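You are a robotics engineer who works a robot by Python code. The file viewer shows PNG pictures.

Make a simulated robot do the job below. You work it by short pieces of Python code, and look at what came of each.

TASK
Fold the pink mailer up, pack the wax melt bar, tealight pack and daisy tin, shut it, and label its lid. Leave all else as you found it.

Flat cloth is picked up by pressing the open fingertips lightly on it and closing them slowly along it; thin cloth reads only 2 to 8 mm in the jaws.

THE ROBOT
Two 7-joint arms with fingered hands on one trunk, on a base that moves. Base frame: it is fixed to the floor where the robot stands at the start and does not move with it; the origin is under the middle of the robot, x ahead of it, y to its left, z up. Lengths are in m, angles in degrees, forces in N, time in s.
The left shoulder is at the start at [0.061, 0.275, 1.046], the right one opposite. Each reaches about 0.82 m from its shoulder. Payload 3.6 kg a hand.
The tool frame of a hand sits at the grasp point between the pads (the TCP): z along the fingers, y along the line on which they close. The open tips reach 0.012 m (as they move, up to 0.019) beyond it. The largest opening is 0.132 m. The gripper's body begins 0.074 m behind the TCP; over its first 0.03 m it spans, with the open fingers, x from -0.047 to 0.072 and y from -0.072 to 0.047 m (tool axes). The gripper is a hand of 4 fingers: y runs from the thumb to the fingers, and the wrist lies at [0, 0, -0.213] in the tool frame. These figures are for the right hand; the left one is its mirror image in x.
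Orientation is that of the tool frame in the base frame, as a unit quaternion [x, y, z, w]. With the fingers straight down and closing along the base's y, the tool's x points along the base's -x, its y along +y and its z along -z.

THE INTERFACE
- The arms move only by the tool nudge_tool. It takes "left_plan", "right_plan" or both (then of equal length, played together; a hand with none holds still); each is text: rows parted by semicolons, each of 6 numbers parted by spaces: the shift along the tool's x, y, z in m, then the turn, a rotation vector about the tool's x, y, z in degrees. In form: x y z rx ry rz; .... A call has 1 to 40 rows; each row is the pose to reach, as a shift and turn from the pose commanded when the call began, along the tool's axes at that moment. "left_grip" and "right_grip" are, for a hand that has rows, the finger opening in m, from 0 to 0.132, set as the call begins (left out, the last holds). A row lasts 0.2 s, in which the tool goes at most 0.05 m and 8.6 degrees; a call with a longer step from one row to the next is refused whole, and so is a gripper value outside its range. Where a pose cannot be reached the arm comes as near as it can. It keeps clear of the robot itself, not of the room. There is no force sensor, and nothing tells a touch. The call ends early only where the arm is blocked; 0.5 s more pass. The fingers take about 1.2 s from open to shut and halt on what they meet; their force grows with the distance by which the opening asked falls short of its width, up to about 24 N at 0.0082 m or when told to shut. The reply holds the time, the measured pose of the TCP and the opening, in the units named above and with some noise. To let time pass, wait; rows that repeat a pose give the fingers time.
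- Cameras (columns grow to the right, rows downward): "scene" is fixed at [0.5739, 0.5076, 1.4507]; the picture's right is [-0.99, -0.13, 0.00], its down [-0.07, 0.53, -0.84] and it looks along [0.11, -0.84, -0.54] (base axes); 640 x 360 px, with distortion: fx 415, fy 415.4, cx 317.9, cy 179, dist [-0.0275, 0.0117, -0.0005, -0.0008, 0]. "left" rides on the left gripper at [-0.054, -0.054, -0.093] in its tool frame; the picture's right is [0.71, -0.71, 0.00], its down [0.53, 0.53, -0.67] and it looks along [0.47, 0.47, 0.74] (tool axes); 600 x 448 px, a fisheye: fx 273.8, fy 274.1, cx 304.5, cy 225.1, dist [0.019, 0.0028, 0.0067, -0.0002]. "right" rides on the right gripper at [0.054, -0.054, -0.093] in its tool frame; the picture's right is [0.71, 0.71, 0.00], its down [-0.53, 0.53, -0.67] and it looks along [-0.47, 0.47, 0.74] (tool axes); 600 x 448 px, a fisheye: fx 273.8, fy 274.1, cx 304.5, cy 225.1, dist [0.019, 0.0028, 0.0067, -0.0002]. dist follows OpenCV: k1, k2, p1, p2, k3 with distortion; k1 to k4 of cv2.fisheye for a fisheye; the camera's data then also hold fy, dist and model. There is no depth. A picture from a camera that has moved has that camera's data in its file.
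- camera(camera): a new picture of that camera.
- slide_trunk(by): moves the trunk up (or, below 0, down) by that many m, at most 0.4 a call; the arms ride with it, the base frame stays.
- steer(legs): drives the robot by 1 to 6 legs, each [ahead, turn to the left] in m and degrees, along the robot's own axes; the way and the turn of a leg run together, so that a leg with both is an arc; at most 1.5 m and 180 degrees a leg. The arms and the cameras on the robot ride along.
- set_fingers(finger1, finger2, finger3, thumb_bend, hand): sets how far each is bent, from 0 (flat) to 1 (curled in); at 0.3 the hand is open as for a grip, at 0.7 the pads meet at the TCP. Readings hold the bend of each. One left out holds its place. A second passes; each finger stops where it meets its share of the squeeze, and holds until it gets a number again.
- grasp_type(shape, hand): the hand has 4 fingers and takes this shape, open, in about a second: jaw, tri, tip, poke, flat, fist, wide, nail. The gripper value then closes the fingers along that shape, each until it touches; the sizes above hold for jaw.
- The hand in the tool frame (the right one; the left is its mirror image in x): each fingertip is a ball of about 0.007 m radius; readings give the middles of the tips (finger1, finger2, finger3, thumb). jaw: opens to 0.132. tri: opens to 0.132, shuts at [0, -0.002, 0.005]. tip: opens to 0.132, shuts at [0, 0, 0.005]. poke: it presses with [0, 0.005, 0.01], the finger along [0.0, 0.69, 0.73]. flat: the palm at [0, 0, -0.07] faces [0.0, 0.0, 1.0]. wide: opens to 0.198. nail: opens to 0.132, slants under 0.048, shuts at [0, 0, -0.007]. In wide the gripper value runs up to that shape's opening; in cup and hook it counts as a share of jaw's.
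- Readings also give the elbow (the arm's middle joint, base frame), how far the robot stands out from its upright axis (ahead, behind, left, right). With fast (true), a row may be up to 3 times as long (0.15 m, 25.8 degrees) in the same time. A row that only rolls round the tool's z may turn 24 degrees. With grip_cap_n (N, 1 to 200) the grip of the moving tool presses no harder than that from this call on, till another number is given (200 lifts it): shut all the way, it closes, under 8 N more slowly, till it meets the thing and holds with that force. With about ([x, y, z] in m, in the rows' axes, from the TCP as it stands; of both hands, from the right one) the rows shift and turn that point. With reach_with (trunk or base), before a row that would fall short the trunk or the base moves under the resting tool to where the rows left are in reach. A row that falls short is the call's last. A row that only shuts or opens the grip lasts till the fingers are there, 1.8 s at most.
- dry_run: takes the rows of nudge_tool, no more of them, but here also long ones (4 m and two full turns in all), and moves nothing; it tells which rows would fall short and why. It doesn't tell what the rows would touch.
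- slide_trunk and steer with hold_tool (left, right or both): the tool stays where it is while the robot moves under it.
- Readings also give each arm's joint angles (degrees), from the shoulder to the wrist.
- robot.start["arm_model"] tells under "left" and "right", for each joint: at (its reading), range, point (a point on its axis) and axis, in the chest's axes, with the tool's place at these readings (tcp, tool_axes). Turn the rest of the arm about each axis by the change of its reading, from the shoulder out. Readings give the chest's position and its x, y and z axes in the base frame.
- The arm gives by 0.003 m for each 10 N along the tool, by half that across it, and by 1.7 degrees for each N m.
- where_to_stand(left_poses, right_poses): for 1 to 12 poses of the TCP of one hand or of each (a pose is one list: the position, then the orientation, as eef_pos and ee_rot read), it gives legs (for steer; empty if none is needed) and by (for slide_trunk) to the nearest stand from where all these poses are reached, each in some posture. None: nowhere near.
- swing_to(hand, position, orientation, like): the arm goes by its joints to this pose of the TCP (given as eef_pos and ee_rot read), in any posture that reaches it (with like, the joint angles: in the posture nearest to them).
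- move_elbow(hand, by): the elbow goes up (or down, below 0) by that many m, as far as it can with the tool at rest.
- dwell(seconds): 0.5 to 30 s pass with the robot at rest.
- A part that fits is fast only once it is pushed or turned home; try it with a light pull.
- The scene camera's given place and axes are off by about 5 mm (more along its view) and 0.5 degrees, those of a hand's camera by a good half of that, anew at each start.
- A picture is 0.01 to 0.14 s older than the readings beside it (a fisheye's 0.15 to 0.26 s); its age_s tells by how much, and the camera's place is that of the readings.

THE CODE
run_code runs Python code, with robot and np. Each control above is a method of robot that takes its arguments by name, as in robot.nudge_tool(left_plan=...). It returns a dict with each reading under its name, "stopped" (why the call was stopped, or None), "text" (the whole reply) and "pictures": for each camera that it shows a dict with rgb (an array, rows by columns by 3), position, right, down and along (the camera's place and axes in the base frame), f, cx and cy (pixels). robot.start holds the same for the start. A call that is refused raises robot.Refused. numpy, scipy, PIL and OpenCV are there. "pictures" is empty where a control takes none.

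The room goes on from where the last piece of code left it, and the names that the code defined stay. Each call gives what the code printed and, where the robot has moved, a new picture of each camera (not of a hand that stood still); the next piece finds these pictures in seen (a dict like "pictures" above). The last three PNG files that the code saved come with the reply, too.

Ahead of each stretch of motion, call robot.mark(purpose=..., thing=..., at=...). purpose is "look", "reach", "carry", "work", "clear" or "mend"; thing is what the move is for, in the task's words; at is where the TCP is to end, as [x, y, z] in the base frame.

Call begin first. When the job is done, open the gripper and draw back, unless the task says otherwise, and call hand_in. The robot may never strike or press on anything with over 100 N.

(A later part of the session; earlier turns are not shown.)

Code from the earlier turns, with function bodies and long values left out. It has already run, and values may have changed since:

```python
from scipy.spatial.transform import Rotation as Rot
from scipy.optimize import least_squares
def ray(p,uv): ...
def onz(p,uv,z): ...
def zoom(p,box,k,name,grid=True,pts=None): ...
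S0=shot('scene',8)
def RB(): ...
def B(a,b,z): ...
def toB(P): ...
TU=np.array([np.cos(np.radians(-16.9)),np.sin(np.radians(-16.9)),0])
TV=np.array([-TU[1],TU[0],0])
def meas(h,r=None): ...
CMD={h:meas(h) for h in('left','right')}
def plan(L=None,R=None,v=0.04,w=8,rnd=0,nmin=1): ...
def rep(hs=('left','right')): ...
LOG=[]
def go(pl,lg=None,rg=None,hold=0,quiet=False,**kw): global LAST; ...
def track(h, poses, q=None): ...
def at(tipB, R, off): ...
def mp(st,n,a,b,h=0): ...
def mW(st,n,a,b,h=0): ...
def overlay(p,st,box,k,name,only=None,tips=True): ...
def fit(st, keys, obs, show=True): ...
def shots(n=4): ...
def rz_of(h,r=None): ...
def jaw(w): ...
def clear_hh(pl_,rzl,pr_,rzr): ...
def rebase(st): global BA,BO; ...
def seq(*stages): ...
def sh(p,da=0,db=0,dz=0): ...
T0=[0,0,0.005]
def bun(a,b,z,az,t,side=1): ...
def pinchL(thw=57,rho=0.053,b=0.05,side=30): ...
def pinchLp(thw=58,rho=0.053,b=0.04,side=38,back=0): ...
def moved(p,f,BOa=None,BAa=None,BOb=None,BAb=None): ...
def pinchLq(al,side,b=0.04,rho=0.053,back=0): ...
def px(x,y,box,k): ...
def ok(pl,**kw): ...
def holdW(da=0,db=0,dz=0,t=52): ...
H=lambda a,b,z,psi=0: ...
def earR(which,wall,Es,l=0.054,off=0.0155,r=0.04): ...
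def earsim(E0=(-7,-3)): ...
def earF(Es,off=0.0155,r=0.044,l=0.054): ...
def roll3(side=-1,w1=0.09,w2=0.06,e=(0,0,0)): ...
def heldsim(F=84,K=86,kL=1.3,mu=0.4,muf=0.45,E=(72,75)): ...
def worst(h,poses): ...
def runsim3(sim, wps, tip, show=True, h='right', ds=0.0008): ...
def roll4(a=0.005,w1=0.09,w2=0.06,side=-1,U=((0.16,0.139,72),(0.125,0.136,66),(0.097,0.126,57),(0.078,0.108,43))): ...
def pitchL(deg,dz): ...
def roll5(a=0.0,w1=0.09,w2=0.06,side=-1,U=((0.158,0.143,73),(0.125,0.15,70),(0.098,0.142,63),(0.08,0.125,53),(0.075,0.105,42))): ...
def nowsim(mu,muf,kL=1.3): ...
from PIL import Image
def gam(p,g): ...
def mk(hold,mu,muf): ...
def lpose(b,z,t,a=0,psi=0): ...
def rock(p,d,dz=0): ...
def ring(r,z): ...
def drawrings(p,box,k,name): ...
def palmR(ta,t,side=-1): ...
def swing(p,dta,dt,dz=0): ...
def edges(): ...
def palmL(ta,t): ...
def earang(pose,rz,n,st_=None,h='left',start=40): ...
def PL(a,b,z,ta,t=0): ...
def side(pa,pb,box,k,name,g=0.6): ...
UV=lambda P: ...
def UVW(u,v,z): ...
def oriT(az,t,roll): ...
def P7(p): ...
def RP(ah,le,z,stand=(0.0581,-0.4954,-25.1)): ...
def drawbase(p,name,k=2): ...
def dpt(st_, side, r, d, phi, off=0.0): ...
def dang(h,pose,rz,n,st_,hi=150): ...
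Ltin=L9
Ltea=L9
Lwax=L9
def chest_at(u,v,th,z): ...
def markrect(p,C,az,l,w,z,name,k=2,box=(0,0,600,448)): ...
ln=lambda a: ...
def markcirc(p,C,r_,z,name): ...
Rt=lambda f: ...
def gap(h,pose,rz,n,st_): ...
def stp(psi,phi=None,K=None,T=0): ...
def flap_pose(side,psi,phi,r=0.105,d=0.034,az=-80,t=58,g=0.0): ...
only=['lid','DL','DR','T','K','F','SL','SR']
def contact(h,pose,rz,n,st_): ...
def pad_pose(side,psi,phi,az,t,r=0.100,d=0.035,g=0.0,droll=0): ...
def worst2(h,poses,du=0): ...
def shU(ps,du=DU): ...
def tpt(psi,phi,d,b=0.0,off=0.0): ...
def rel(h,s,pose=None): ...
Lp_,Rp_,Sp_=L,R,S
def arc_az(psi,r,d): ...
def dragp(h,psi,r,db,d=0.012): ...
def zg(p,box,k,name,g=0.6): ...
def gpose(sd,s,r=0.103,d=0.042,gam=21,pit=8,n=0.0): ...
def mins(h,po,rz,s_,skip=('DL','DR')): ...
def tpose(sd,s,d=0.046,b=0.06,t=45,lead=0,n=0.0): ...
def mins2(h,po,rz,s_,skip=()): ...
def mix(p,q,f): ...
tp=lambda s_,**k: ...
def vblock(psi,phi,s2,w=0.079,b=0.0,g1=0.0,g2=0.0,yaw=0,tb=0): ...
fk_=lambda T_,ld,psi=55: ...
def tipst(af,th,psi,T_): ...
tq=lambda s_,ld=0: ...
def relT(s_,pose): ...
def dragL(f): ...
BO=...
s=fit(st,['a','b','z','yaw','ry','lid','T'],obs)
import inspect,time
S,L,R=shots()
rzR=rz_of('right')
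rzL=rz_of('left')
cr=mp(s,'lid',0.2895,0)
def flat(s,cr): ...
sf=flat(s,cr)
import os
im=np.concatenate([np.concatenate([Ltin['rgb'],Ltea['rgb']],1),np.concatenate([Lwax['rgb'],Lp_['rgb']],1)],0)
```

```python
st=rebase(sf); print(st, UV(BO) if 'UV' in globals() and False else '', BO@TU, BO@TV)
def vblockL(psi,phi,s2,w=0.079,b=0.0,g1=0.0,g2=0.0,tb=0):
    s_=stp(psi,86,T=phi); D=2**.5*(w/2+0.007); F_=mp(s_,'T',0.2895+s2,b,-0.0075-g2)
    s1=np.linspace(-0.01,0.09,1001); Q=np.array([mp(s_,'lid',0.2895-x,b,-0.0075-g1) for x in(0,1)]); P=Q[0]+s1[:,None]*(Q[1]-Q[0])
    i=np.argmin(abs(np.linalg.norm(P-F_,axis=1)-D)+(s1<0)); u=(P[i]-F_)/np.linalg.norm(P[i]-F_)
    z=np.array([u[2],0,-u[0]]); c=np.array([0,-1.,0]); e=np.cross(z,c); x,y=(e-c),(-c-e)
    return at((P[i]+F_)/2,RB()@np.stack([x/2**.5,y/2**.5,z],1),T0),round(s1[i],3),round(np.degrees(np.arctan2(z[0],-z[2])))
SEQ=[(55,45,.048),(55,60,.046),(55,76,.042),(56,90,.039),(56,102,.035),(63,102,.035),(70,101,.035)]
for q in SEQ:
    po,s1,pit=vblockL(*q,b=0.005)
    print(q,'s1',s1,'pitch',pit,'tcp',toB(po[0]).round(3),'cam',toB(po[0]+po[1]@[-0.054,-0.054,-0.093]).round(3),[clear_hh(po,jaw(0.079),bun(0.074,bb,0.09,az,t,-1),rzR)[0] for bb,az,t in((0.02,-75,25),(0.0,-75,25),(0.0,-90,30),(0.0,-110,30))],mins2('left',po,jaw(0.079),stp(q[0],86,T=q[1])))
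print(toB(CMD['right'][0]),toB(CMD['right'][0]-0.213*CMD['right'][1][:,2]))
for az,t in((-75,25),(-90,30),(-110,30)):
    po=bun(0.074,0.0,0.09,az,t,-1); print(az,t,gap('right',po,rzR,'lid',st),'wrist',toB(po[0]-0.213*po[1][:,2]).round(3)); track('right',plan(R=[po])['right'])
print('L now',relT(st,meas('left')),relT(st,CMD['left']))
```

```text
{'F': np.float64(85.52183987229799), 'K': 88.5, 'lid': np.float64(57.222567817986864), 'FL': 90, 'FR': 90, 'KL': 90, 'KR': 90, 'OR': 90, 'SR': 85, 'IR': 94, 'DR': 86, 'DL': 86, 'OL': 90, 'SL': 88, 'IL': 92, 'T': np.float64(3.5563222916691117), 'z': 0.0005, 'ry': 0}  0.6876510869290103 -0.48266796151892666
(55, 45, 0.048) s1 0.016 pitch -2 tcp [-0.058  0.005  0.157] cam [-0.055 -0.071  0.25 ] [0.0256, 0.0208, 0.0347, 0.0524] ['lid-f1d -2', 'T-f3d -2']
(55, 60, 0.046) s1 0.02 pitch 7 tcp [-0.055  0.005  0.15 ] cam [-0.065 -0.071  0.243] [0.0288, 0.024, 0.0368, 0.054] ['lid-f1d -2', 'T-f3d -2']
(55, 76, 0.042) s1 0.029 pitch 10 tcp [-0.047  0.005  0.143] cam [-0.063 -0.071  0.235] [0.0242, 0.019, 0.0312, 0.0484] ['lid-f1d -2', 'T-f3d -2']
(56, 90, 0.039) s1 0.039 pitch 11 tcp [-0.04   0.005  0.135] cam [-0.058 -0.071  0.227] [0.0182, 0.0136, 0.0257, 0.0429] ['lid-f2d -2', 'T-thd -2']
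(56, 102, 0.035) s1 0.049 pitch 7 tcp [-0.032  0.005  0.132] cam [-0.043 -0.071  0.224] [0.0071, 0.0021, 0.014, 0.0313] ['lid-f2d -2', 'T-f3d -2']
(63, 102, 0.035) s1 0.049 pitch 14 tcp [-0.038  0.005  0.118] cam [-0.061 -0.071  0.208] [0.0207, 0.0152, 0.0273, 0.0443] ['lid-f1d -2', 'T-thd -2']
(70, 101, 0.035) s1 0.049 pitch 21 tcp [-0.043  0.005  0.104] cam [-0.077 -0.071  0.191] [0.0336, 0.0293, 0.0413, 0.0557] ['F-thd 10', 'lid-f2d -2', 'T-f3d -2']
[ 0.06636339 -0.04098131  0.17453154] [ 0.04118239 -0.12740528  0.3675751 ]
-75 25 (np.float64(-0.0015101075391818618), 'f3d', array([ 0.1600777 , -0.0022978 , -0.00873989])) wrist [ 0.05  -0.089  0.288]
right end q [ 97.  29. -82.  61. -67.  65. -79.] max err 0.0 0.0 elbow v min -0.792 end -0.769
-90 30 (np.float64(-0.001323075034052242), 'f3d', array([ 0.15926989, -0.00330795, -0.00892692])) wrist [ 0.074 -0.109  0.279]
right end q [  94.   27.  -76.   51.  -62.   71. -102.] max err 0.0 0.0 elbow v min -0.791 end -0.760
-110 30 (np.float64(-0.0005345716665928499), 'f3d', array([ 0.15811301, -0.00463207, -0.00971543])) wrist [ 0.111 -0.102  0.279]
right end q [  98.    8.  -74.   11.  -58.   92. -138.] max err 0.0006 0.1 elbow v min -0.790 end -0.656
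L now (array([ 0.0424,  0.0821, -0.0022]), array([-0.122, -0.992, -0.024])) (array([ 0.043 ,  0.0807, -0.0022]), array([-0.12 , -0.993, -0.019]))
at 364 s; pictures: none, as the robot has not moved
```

```python
pR=bun(0.074,0.005,0.0897,-88,30,-1)
print(gap('right',pR,rzR,'lid',st))
pl=seq(dict(R=[sh(pR,0,0,0.022)],v=0.03),dict(R=[pR],v=0.006))
assert ok(pl)
robot.mark(purpose='work',thing='pink mailer (hold it down by its lid)',at=pR[0].tolist())
go(pl,hold=1); rep(('left',))
S,L,R=shots()
overlay(R,st,(0,0,600,448),2,'r.png',only=['lid','T','K'])
overlay(S,st,(320,60,460,190),7,'s.png',only=only)
overlay(L,st,(200,40,520,380),3,'l.png',only=['lid','T','F','DL','DR','OR'])
```

```text
(np.float64(-0.0016344617879566249), 'f3d', array([ 0.15919408, -0.00815046, -0.00861554]))
t 365.9 stopped None
right B [ 0.0748 -0.0077  0.0949] err mm [ 0.9 -0.2  0.9] deg 0.3 w 0.0 jaw bend [0.71, 0.71, 0.7, 0.7] q [ 93.  28. -76.  54. -62.  70. -99.] elbow v -0.768 z 1.087
   tips tool [[0.0065, -0.0005, 0.0054], [0.0004, 0.0054, 0.0049], [-0.0063, -0.0002, 0.0061], [0.0002, -0.0037, 0.0058]]
   tips B [[0.0793, -0.0008, 0.0927], [0.0789, -0.0084, 0.0889], [0.0702, -0.0082, 0.0875], [0.0725, -0.0023, 0.0913]]
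t 365.9 stopped None
left B [-0.0807  0.0869  0.175 ] err mm [-1.2  1.3 -1.9] deg 0.3 w 0.0057 jaw bend [0.7, 0.7, 0.7, 0.68] q [  78.   72.  -86.  124. -123.  -18.  -80.] elbow v 0.049 z 1.087
   tips tool [[-0.0071, 0.0002, 0.0031], [-0.0001, 0.0072, 0.0045], [0.0071, -0.0004, 0.0041], [0.0011, -0.0071, 0.0035]]
   tips B [[-0.0818, 0.0833, 0.1818], [-0.0733, 0.0832, 0.1767], [-0.0789, 0.0833, 0.1678], [-0.0869, 0.0828, 0.1721]]
at 366 s; pictures: scene, right, r.png, s.png, l.png
```

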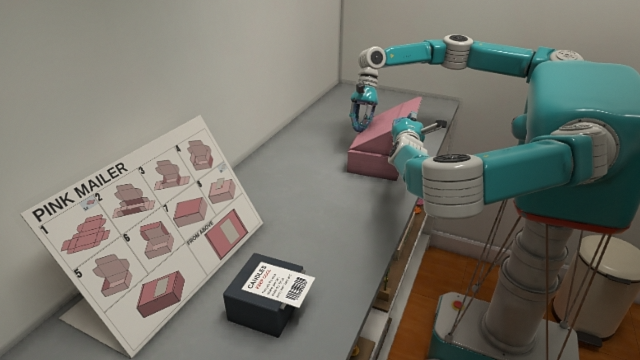

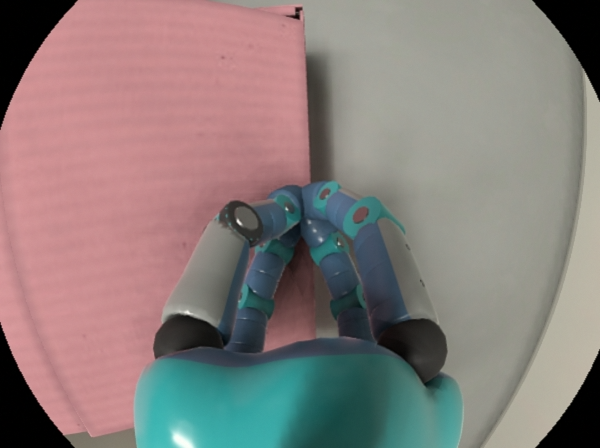

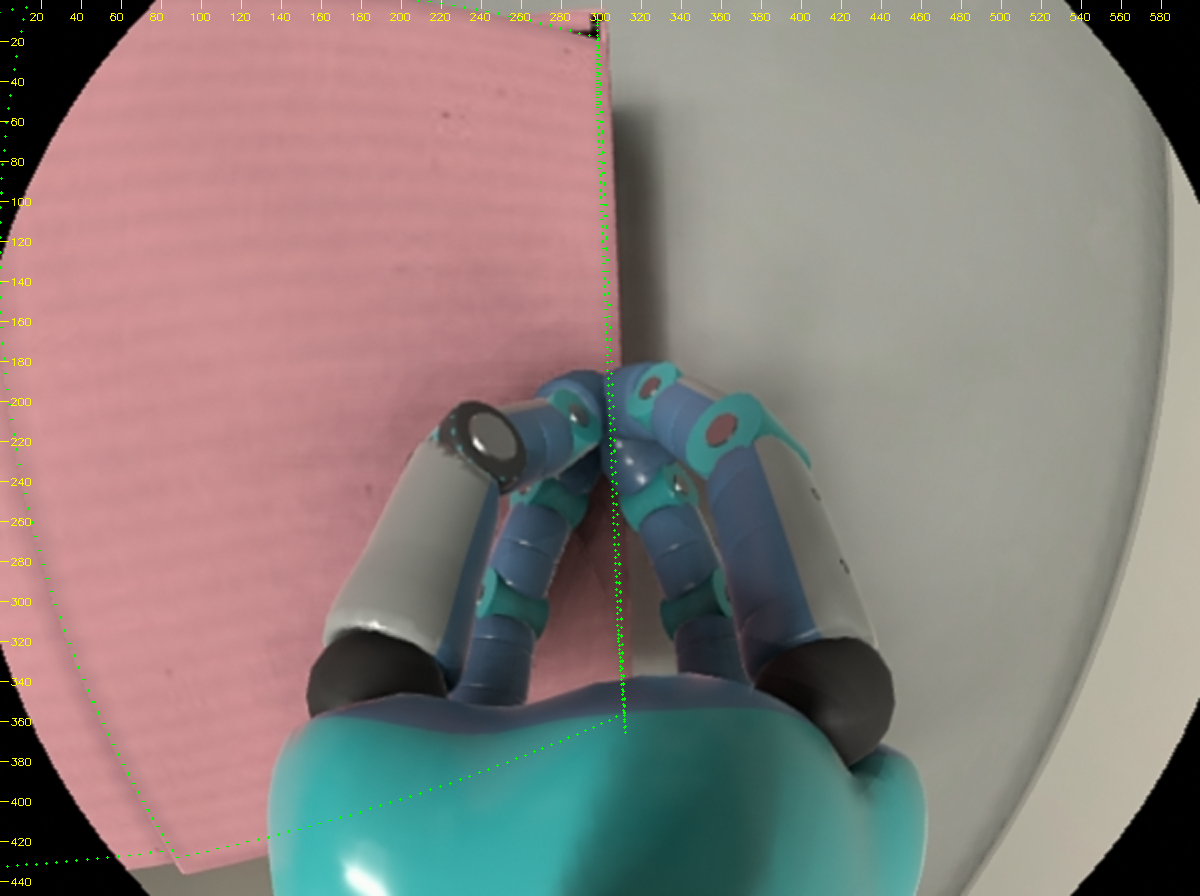

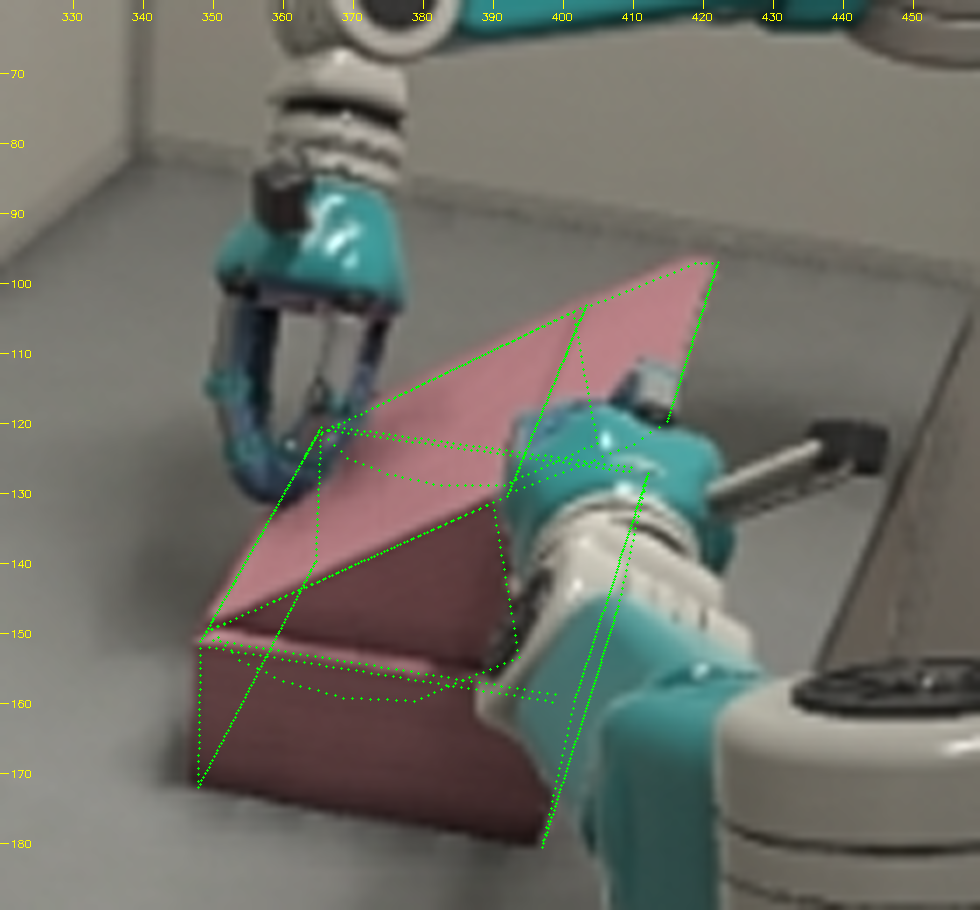

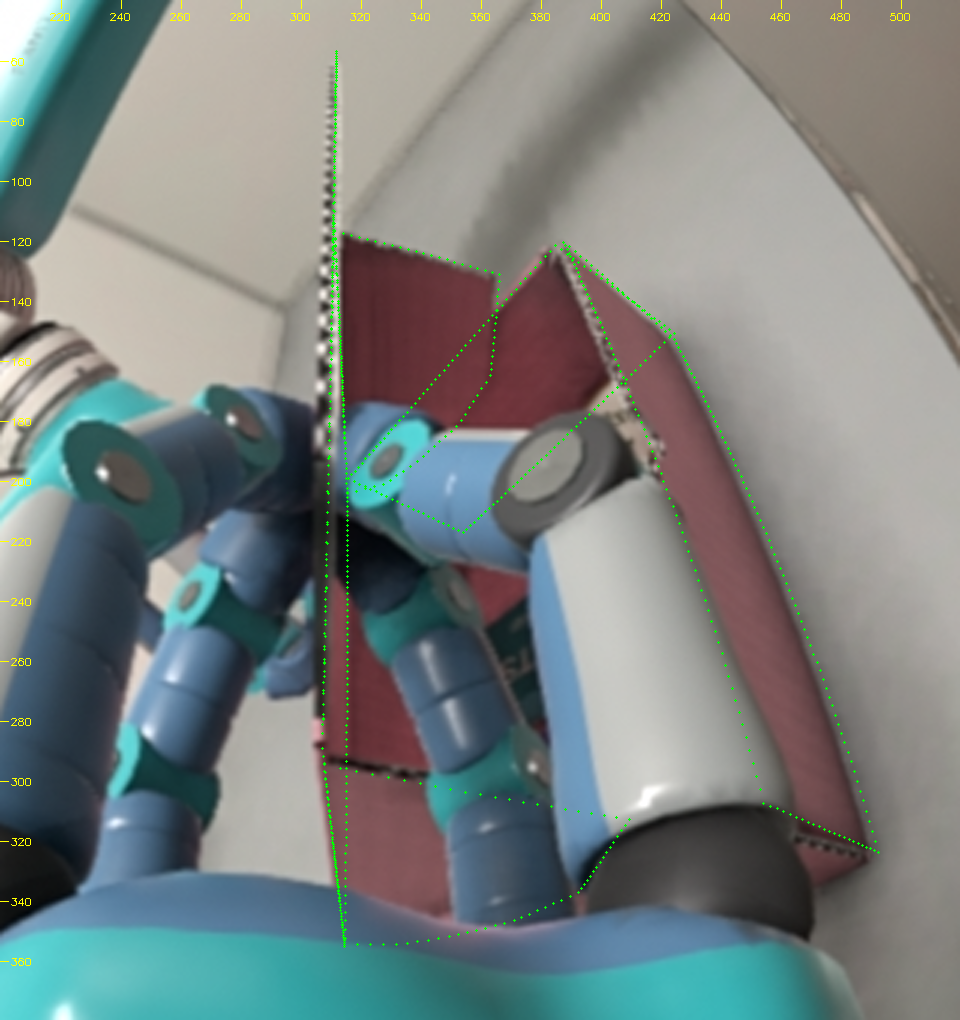

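```python
zg(L,(440,280,510,350),10,'a.png'); zg(L,(350,100,440,170),10,'b.png'); zg(S,(335,135,410,190),12,'c.png')
```

```text
at 366 s; pictures: a.png, b.png, c.png
```

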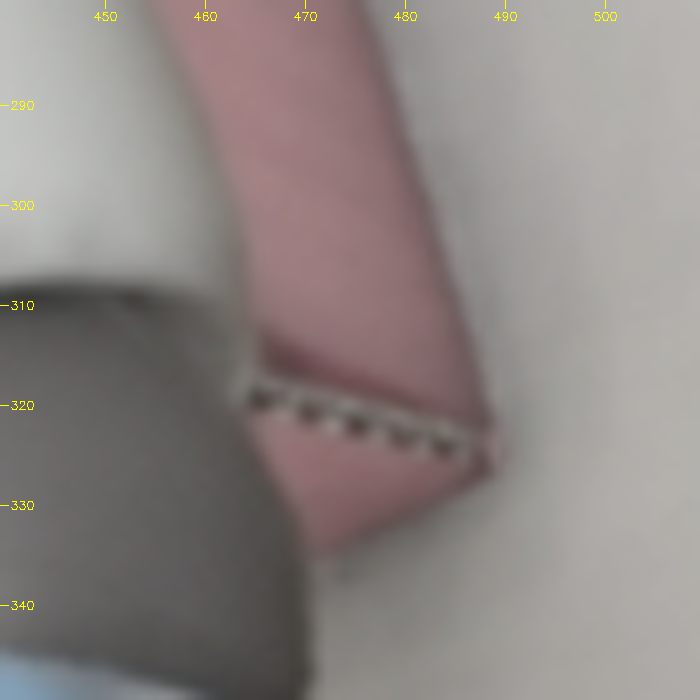

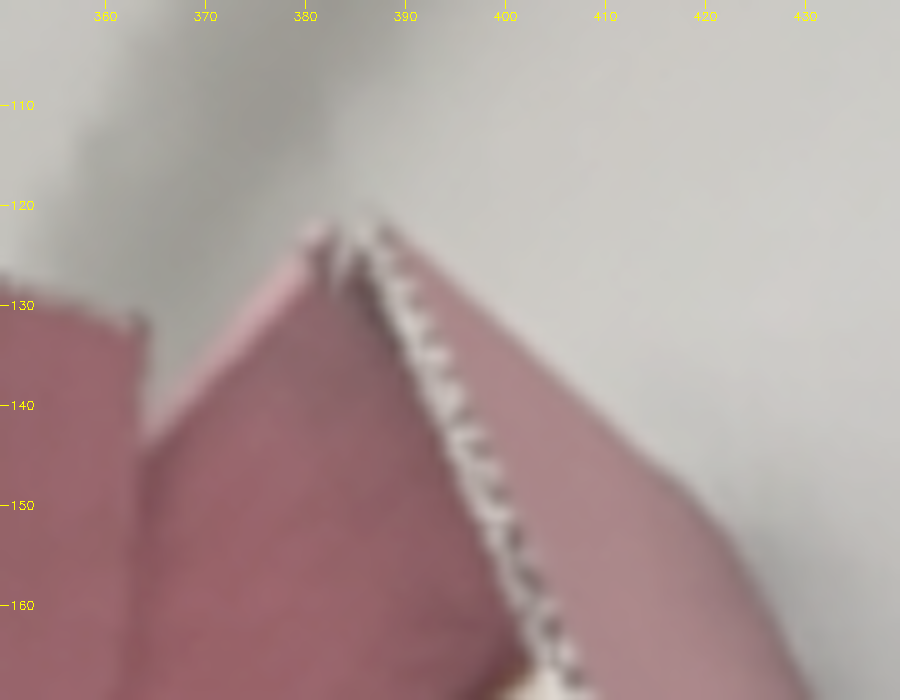

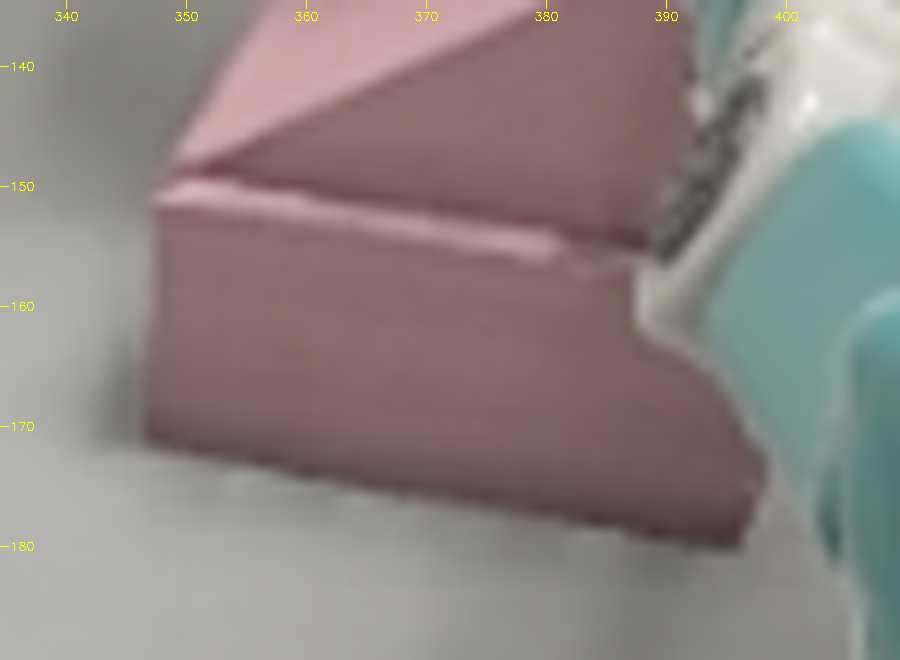

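```python
obs=[(S,'OL',0.0755,0.1163,(346.3,171.3)),(S,'OL',-0.0755,0.1163,(396.2,180.2)),(S,'OL',0.0755,0.1872,(347.6,151.5)),
(L,'F',-0.1453,-0.1128,(386,122)),(L,'F',-0.0742,-0.1128,(421,152)),(L,'F',-0.0742,0.1128,(488,322.5)),(L,'OL',(-0.0755,0.1163),(-0.0755,0.1872),(467,319.5)),(L,'DR',0.2613,-0.167,(364,131.5)),(L,'lid',0.2895,-0.104,(312,117)),
(R,'lid',(0.1453,0.104),(0.1453,-0.104),(309,182.5)),(R,'lid',(0.1453,0.104),(0.1453,-0.104),(314.5,335)),(R,'lid',0.1453,0.104,(302,19)),(R,'lid',0.2895,-0.104,(91,436.5)),
(S,'lid',0.2895,-0.104,(403,103)),(S,'T',0.352,-0.094,(421,96.3)),(L,'T',(0.355,-0.088),(0.355,0.088),(311.5,80)),(L,'T',(0.355,-0.088),(0.355,0.088),(308.5,170))]
s1=fit(st,['a','b','z','yaw','ry','lid','T','F'],obs); s2=fit(st,['a','b','z','yaw','lid','T','F'],obs)
for q in(s1,s2): print(gap('right',meas('right'),rzR,'lid',q),relT(q,meas('left')),mp(q,'lid',0.2895,0).round(4),mp(q,'lid',0.1453,0).round(4))
```

```text
{'a': 0.0028, 'b': -0.0018, 'z': 0.0013, 'yaw': 0.2, 'ry': -0.4, 'lid': 56.8, 'T': 5.5, 'F': 85.8} res [0.5 0.5 0.4 1.2 1.6 0.9 0.3 0.6 6.2 0.7 0.7 0.6 2.9 0.8 0.3 0.7 0.4]
{'a': 0.0024, 'b': -0.0016, 'z': 0.0014, 'yaw': 0.2, 'lid': 57.0, 'T': 5.8, 'F': 85.8} res [0.7 0.6 0.3 1.6 1.4 1.1 0.2 0.6 6.1 0.7 0.6 0.7 3.  0.8 0.4 0.7 0.4]
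(np.float64(-0.0028546104916108888), 'f3d', array([ 0.16024892, -0.00673308, -0.00739539])) (array([0.0443, 0.084 , 0.0009]), array([-0.122, -0.992, -0.018])) [-0.0406 -0.0019  0.1542] [ 0.0784 -0.0015  0.0729]
(np.float64(-0.0026184045435650224), 'f3d', array([ 0.16046251, -0.0068932 , -0.0076316 ])) (array([0.0445, 0.0838, 0.001 ]), array([-0.122, -0.992, -0.018])) [-0.0404 -0.0017  0.1543] [ 0.0784 -0.0014  0.0725]
at 366 s; pictures: none, as the robot has not moved
```

```python
st=rebase(s2); print(st)
def rollT(pose,ang,s_,dpsi=0):
    C=mW(s_,'lid',0.2895,0); ax=-RB()[:,1]; Q=Rot.from_rotvec(ax*np.radians(ang)).as_matrix()
    P,Rm=C+Q@(pose[0]-C),Q@pose[1]
    H=mW(s_,'lid',0.1453,0); Q=Rot.from_rotvec(ax*np.radians(dpsi)).as_matrix()
    return H+Q@(P-H),Q@Rm
L0p=CMD['left']; T00=st['T']; st0=dict(st)
print(relT(st,L0p))
for ang in(0,30,55,65,70,75,80):
    po=rollT(L0p,ang,st); q={**st,'T':T00+ang}
    print(round(T00+ang),relT(q,po)[0],mins2('left',po,rzL,q,skip=('T',)),'cam',toB(po[0]+po[1]@[-0.054,-0.054,-0.093]).round(3))
pl=plan(L=[rollT(L0p,a_,st) for a_ in np.arange(5,76,5)],w=6); print(len(pl['left']),ok(pl)); track('left',pl['left']);
```

```text
{'F': np.float64(85.76970905662668), 'K': 88.5, 'lid': np.float64(56.97255705227847), 'FL': 90, 'FR': 90, 'KL': 90, 'KR': 90, 'OR': 90, 'SR': 85, 'IR': 94, 'DR': 86, 'DL': 86, 'OL': 90, 'SL': 88, 'IL': 92, 'T': np.float64(5.823070388062681), 'z': np.float64(0.0014487669648537518), 'ry': 0}
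(array([ 0.0444,  0.0825, -0.0012]), array([-0.118, -0.993, -0.014]))
6 [ 0.0444  0.0825 -0.0012] [] cam [-0.157  0.171  0.22 ]
36 [ 0.0444  0.0825 -0.0012] ['DL-f3m 20'] cam [-0.175  0.171  0.154]
61 [ 0.0444  0.0825 -0.0012] ['DL-f3m 7'] cam [-0.162  0.171  0.099]
71 [ 0.0444  0.0825 -0.0012] ['F-thp 12', 'FL-thp 14', 'DL-f3m 1', 'OL-thp 14', 'SL-thp 16', 'IL-thp 18'] cam [-0.151  0.171  0.079]
76 [ 0.0444  0.0825 -0.0012] ['F-thp 7', 'FL-thp 9', 'DL-f3m -2', 'OL-thp 7', 'SL-thp 9', 'IL-thp 12'] cam [-0.144  0.171  0.07 ]
81 [ 0.0444  0.0825 -0.0012] ['F-thp 4', 'FL-thp 5', 'DL-f3m -4', 'OL-thp 2', 'SL-thp 3', 'IL-thp 7'] cam [-0.136  0.171  0.061]
86 [ 0.0444  0.0825 -0.0012] ['F-thp 5', 'FL-thp 2', 'DL-f3m -6', 'OL-thp -1', 'SL-thp -1', 'IL-thp 4'] cam [-0.128  0.171  0.053]
13 True
left end q [  61.   63.  -79.  113. -140.  -28. -149.] max err 0.0 0.0 elbow v min 0.038 end 0.038
at 366 s; pictures: scene
```

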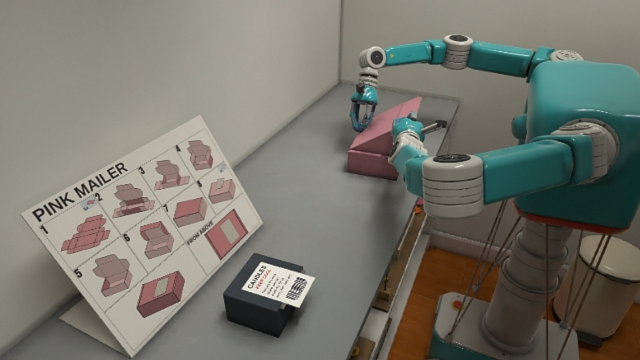

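```python
pR=sh(CMD['right'],0,0,-0.0015)
pl=seq(dict(R=[pR],L=[rollT(L0p,2,st)],w=6),dict(L=[rollT(L0p,a_,st) for a_ in np.arange(5,36,5)],w=5))
assert ok(pl)
robot.mark(purpose='work',thing='pink mailer (fold the tuck flap)',at=pl['left'][-1][0].tolist())
go(pl,hold=0)
S,L,R=shots()
q={**st,'T':T00+35-3}
print(relT(q,meas('left')))
overlay(R,q,(0,0,600,448),2,'r.png',only=['lid','T','K'])
overlay(S,q,(320,60,460,190),7,'s.png',only=only)
overlay(L,q,(200,40,520,380),3,'l.png',only=['lid','T','F','DL','DR','OR'])
```

```text
t 367.9 stopped None
left B [-0.0887  0.088   0.1489] err mm [-1.1  0.5 -1.5] deg 0.3 w 0.0054 jaw bend [0.7, 0.7, 0.7, 0.68] q [  63.   68.  -77.  122. -131.  -19. -114.] elbow v 0.053 z 1.027
   tips tool [[-0.0071, 0.0002, 0.0031], [-0.0001, 0.0072, 0.0045], [0.0071, -0.0004, 0.0041], [0.0011, -0.0071, 0.0035]]
   tips B [[-0.0935, 0.0845, 0.1538], [-0.0836, 0.0842, 0.1545], [-0.0832, 0.0843, 0.144], [-0.0921, 0.0839, 0.143]]
right B [ 0.0722 -0.0071  0.0938] err mm [ 0.7 -1.   1.3] deg 0.2 w 0.0 jaw bend [0.71, 0.71, 0.7, 0.7] q [ 93.  28. -76.  54. -62.  70. -99.] elbow v -0.767 z 1.088
   tips tool [[0.0065, -0.0005, 0.0054], [0.0004, 0.0054, 0.0049], [-0.0063, -0.0002, 0.0061], [0.0002, -0.0037, 0.0058]]
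   tips B [[0.0767, -0.0003, 0.0916], [0.0762, -0.0079, 0.0878], [0.0675, -0.0076, 0.0864], [0.0699, -0.0018, 0.0902]]
(array([0.0456, 0.083 , 0.0026]), array([-0.116, -0.993, -0.023]))
at 368 s; pictures: scene, left, r.png, s.png, l.png
```

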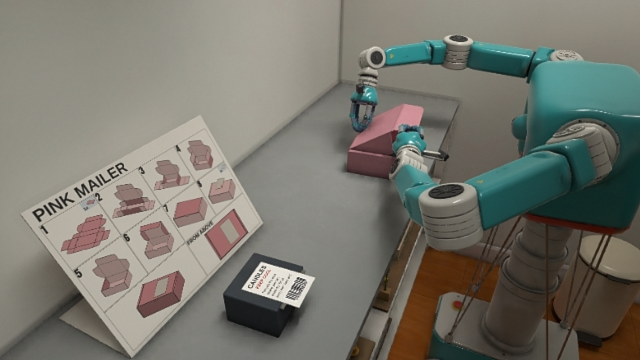

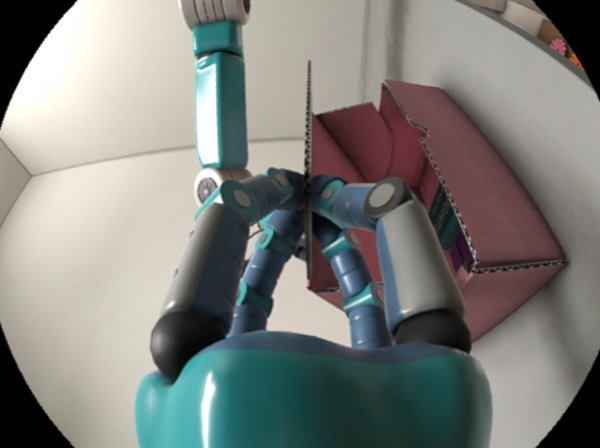

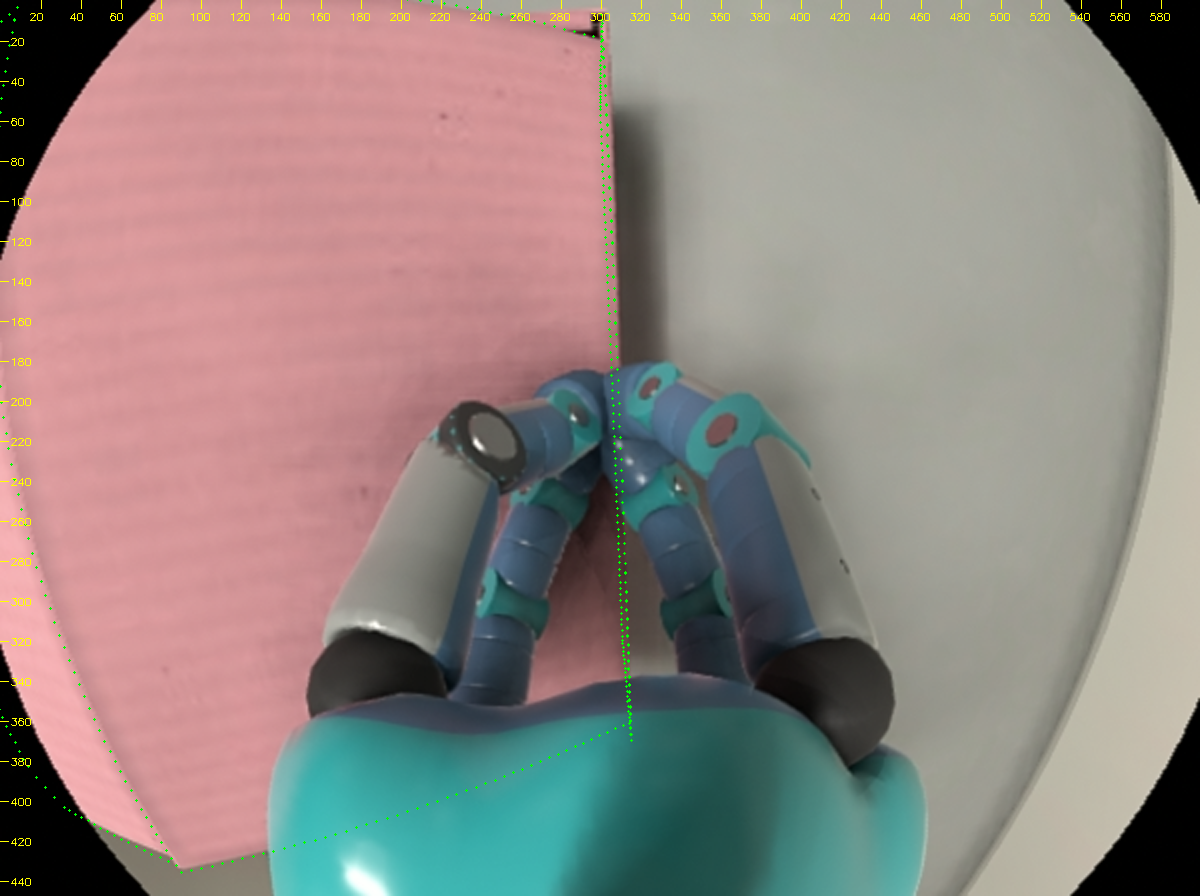

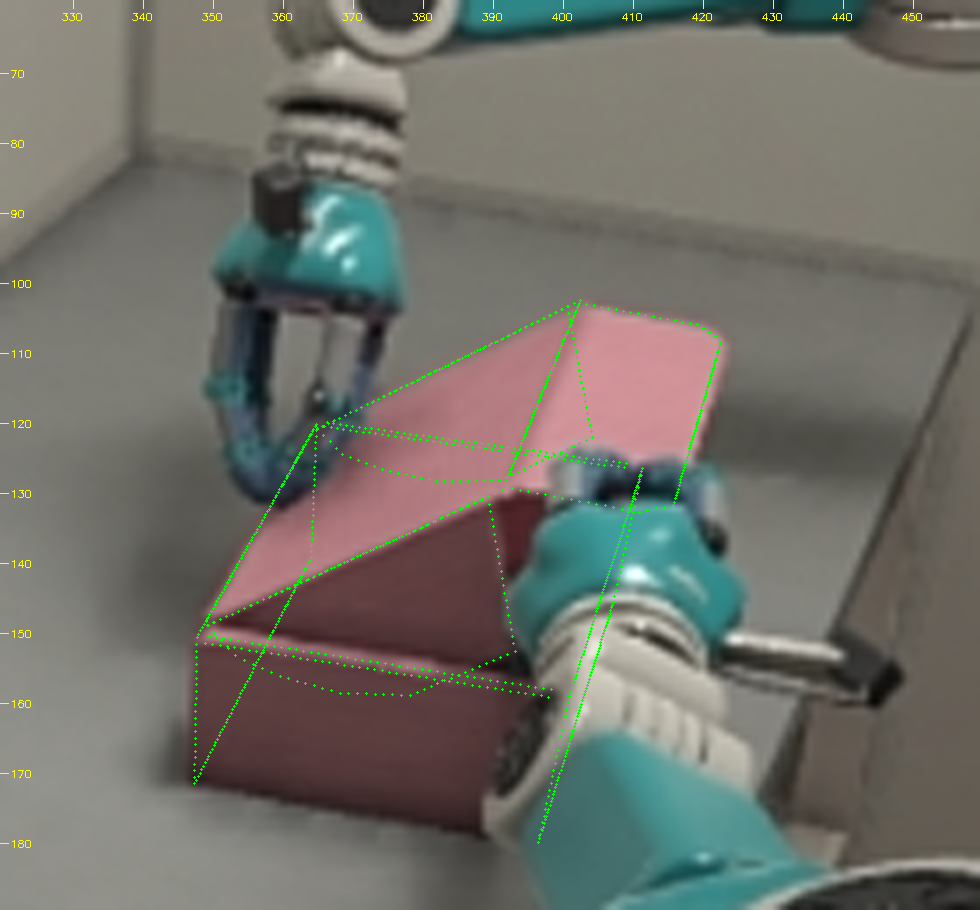

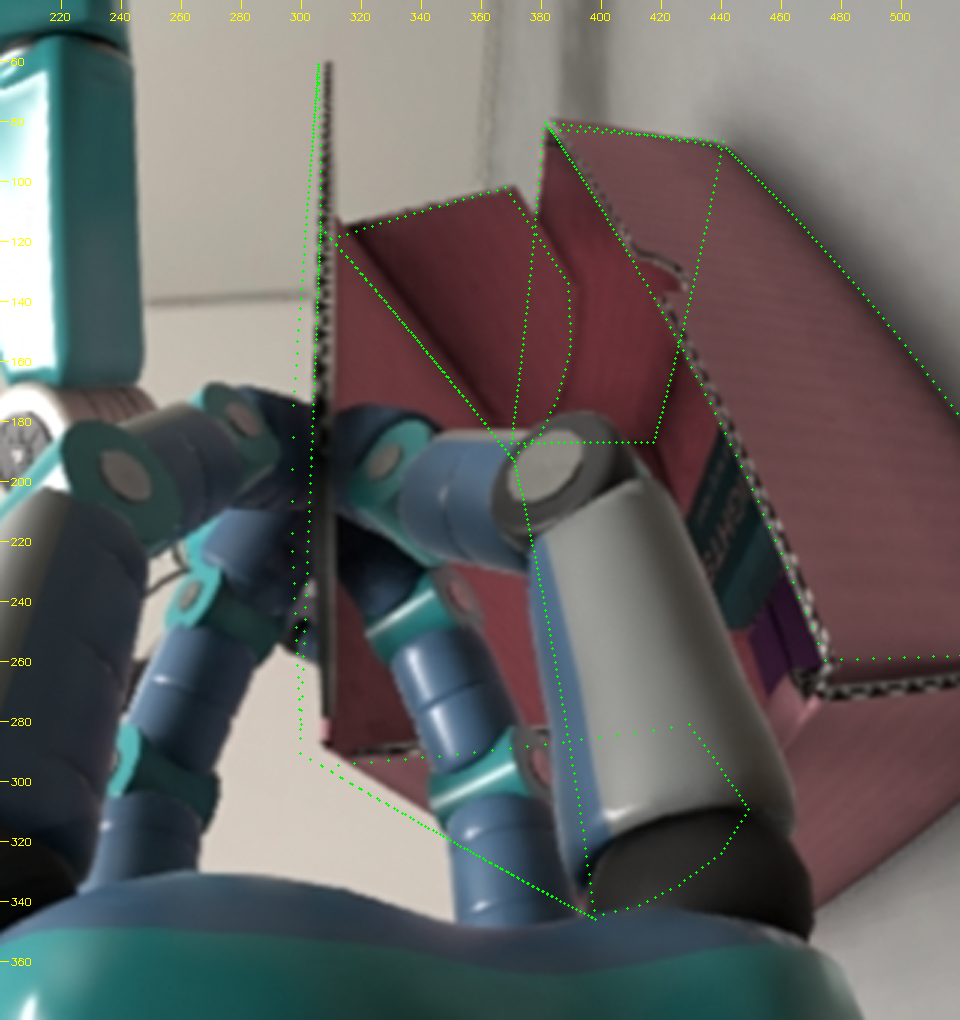

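```python
pl=plan(L=[rollT(L0p,a_,st) for a_ in (40,45,50,55,60,64,68)],w=5.5)
assert ok(pl)
robot.mark(purpose='work',thing='pink mailer (fold the tuck flap)',at=pl['left'][-1][0].tolist())
go(pl,hold=0); rep(('right',))
S,L,R=shots()
q={**st,'T':T00+68-2.5,'lid':st['lid']+1}
print(relT(q,meas('left')))
overlay(S,q,(320,60,460,190),7,'s.png',only=only)
overlay(L,q,(200,0,600,400),2.5,'l.png',only=['lid','T','F','DL','DR','OL']) if False else overlay(L,q,(200,0,560,360),3,'l.png',only=['lid','T','F','DL','DR','OL'])
```

```text
t 369.6 stopped None
left B [-0.0803  0.088   0.1252] err mm [-2.   0.6 -1.4] deg 0.5 w 0.0047 jaw bend [0.7, 0.7, 0.7, 0.68] q [  56.   63.  -72.  116. -146.  -24. -136.] elbow v 0.044 z 0.995
   tips tool [[-0.0073, 0.0006, 0.0054], [-0.0001, 0.0072, 0.0045], [0.0071, -0.0004, 0.0041], [0.0011, -0.0071, 0.0035]]
   tips B [[-0.087, 0.0822, 0.1274], [-0.079, 0.0842, 0.1327], [-0.073, 0.0844, 0.1241], [-0.0799, 0.0839, 0.1183]]
t 369.6 stopped None
right B [ 0.0723 -0.0073  0.094 ] err mm [ 0.8 -1.2  1.5] deg 0.1 w 0.0 jaw bend [0.71, 0.71, 0.7, 0.7] q [ 93.  28. -76.  54. -62.  70. -99.] elbow v -0.767 z 1.088
   tips tool [[0.0065, -0.0005, 0.0054], [0.0004, 0.0054, 0.0049], [-0.0063, -0.0002, 0.0061], [0.0002, -0.0037, 0.0058]]
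   tips B [[0.0768, -0.0005, 0.0918], [0.0764, -0.0081, 0.088], [0.0677, -0.0078, 0.0866], [0.07, -0.0019, 0.0904]]
(array([ 0.0445,  0.0831, -0.0009]), array([-0.116, -0.993, -0.02 ]))
at 370 s; pictures: scene, left, s.png, l.png
```

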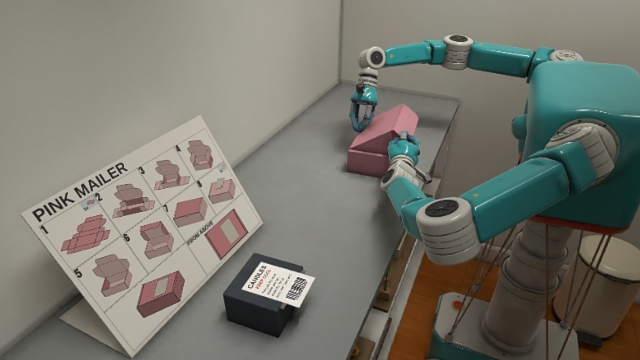

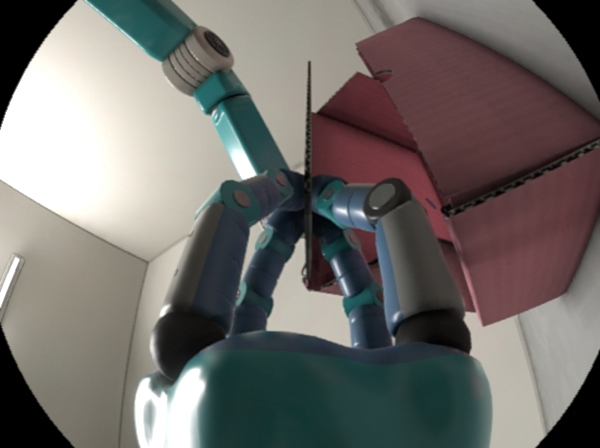

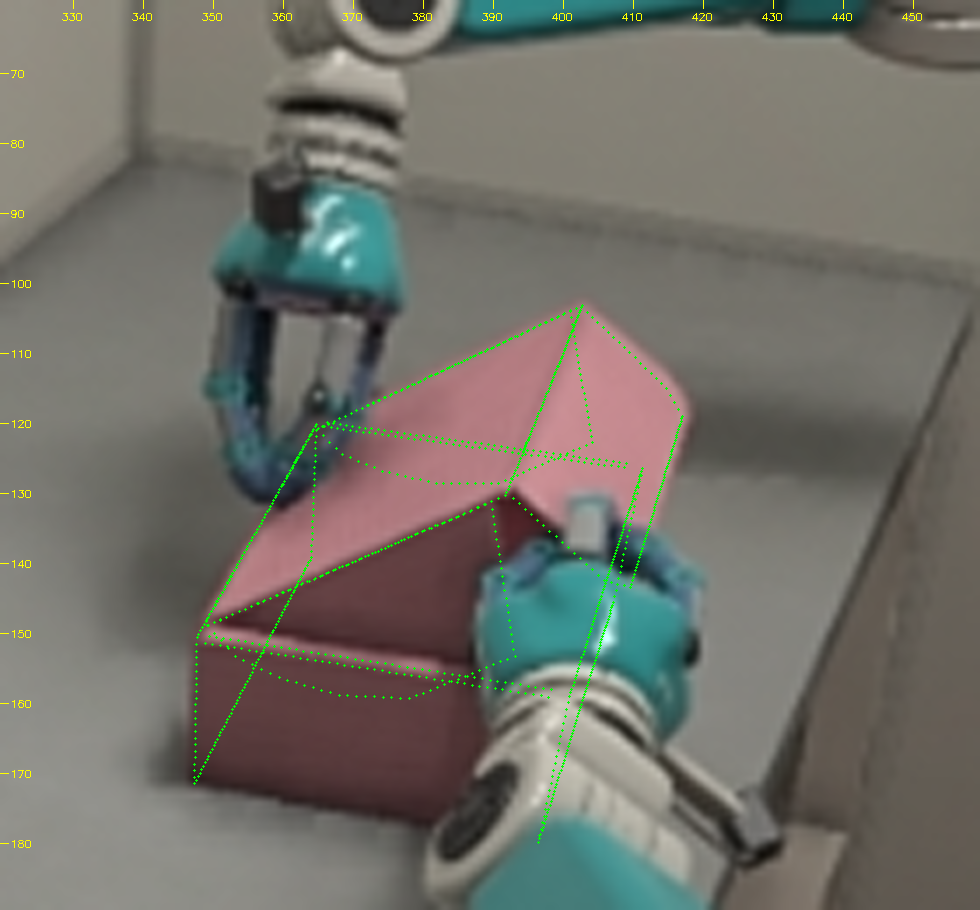

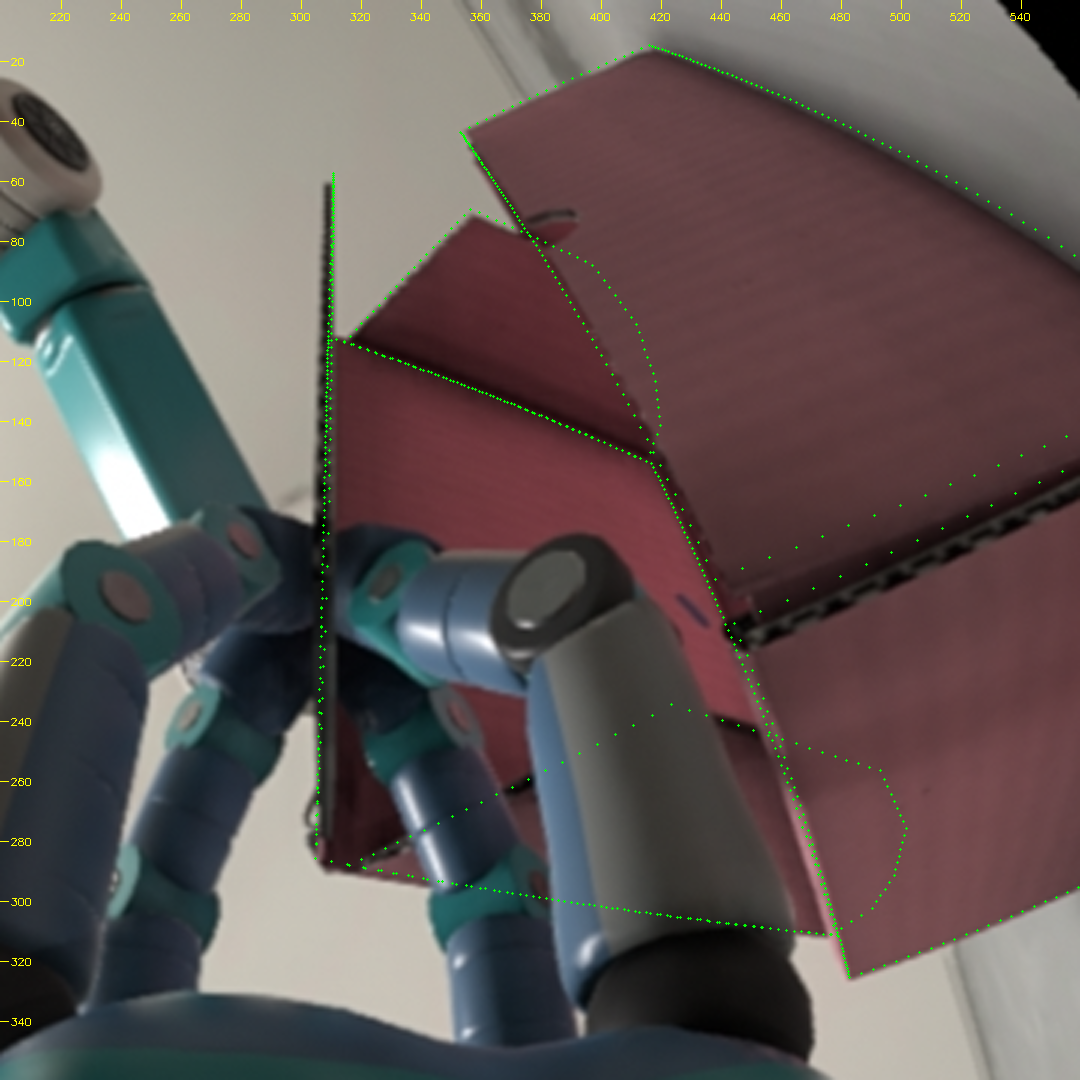

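```python
def vbL(psi,phi,s2,w=0.079,b=0.003,g1=0.0,g2=0.0,rad=0.0078):
    s_=stp(psi,86,T=phi); D=2**.5*(w/2+0.007); F_=mp(s_,'T',0.2895+s2,b,-rad-g2)
    s1=np.linspace(-0.02,0.09,1101); Q=np.array([mp(s_,'lid',0.2895-x,b,-rad-g1) for x in(0,1)]); P=Q[0]+s1[:,None]*(Q[1]-Q[0])
    i=np.argmin(abs(np.linalg.norm(P-F_,axis=1)-D)+(s1<0)); u=(P[i]-F_)/np.linalg.norm(P[i]-F_)
    z=np.array([u[2],0,-u[0]]); c=-u; e=np.cross(z,c); x,y=(e-c),(-c-e)
    return at((P[i]+F_)/2,RB()@np.stack([x/2**.5,y/2**.5,z],1),T0),round(s1[i],3),round(np.degrees(np.arctan2(z[0],-z[2])))
print(T0)
for q in[(56.5,35,.052),(56.5,45,.050),(56.5,60,.047),(56.5,76,.042),(56.5,90,.039),(56.5,102,.037),(63,102,.036),(69,101,.035)]:
    po,s1,pit=vbL(*q,g1=0.003 if q[1]<85 else 0)
    print(q,'s1',s1,'pitch',pit,'tcp',toB(po[0]).round(3),clear_hh(po,jaw(0.079),CMD['right'],rzR),mins2('left',po,jaw(0.079),stp(q[0],86,T=q[1])))
pa=rollT(L0p,38,st); pb=(pa[0]-0.04*pa[1][:,2],pa[1])
pV=vbL(56.5,35,.052,g1=0.003)[0]; pV1=sh(pV,0,0,0.022)
pm=mix(pb,pV1,0.45); pm=(B(-0.078,0.10,0.21),pm[1])
pl=plan(L=[pb,pm,pV1],v=0.035,w=8,rnd=1)
keep=CMD['left']; CMD['left']=pa; pl=plan(L=[pb,pm,pV1],v=0.035,w=8,rnd=1); CMD['left']=keep
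q=stp(56.5,86,T=35)
for po in pl['left']: print(toB(po[0]).round(3),mins2('left',po,jaw(0.03),q),mins2('left',po,jaw(0.079),q),clear_hh(po,jaw(0.079),CMD['right'],rzR)[0])
full={'left':plan(L=[rollT(L0p,a_,st) for a_ in(60,50,38)])['left']+pl['left']+[vbL(*q_)[0] for q_ in[(56.5,45,.050),(56.5,60,.047),(56.5,76,.042),(56.5,90,.039),(56.5,102,.037),(63,102,.036),(69,101,.035)]]}
print(len(full['left']),ok(full)); track('left',full['left']);
```

```text
[0, 0, 0.005]
(56.5, 35, 0.052) s1 0.009 pitch -2 tcp [-0.063  0.003  0.162] (0.0366, 'f2p', 'palm') ['lid-f2d 1', 'T-f1d -2']
(56.5, 45, 0.05) s1 0.011 pitch 5 tcp [-0.062  0.003  0.157] (0.0395, 'f2m', 'palm') ['lid-f2d 1', 'T-f1d -2']
(56.5, 60, 0.047) s1 0.015 pitch 13 tcp [-0.059  0.003  0.15 ] (0.0388, 'f2m', 'palm') ['lid-f2d 1', 'T-f1d -2']
(56.5, 76, 0.042) s1 0.025 pitch 16 tcp [-0.05   0.003  0.143] (0.032, 'f2m', 'palm') ['lid-f3d 1', 'T-f1d -2']
(56.5, 90, 0.039) s1 0.038 pitch 12 tcp [-0.041  0.003  0.136] (0.023, 'f2m', 'palm') ['lid-f2d -2', 'T-f1d -2']
(56.5, 102, 0.037) s1 0.047 pitch 10 tcp [-0.034  0.003  0.131] (0.0148, 'f2p', 'palm') ['lid-f2d -2', 'T-f1d -2']
(63, 102, 0.036) s1 0.048 pitch 16 tcp [-0.039  0.003  0.119] (0.0252, 'f2p', 'palm') ['lid-f2d -2', 'T-f1d -2']
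(69, 101, 0.035) s1 0.048 pitch 21 tcp [-0.043  0.003  0.107] (0.0355, 'f2p', 'palm') ['F-thd 12', 'lid-f2d -2', 'T-f1d -2']
[-0.09   0.113  0.15 ] ['T-f1d 8', 'DL-f3m 17'] ['DL-f3d 0'] 0.1428
[-0.089  0.121  0.157] ['T-thd 12'] ['DL-f3d 10'] 0.1436
[-0.087  0.118  0.168] ['T-thd 7'] ['lid-f3d 16', 'T-f3d 18', 'DL-f3d 11'] 0.135
[-0.085  0.113  0.18 ] ['T-thd 8'] ['lid-f3d 10', 'T-f3d 13', 'DL-f3d 11'] 0.1261
[-0.082  0.108  0.192] ['T-thd 16'] ['lid-f3d 12', 'T-f3d 14', 'DL-f3d 15'] 0.1183
[-0.079  0.101  0.202] [] ['lid-f3d 18', 'T-thd 18'] 0.1108
[-0.077  0.091  0.206] [] [] 0.1024
[-0.075  0.078  0.204] [] ['T-thd 19'] 0.0917
[-0.072  0.063  0.2  ] [] ['lid-f3d 19', 'T-thd 18'] 0.0826
[-0.07   0.048  0.196] [] ['lid-f3d 19', 'T-thd 18'] 0.076
[-0.068  0.033  0.192] [] ['lid-f3d 19', 'T-thd 19'] 0.0622
[-0.066  0.018  0.188] ['T-f3d 19'] ['lid-f3d 19', 'T-f3d 19'] 0.0495
[-0.063  0.003  0.184] ['lid-f2d 18', 'T-f2d 17'] ['lid-f2d 20', 'T-f2d 20'] 0.0401
['left hand would fall short: row 15, 16, 17, 18, 19, 20, 21, 22, 23, 24 (row 15: joint 3, 5 at its end (1 is at the shoulder); short by 0.01 m and 6.0 degrees; another posture of the arm reaches the last pose; with reach_with the robot looks for a place from wh']
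24 False
left end q [ 160.   -7. -146.   92. -163.  -31.   -9.] max err 0.0787 9.7 elbow v min -0.410 end -0.410
at 370 s; pictures: scene
```

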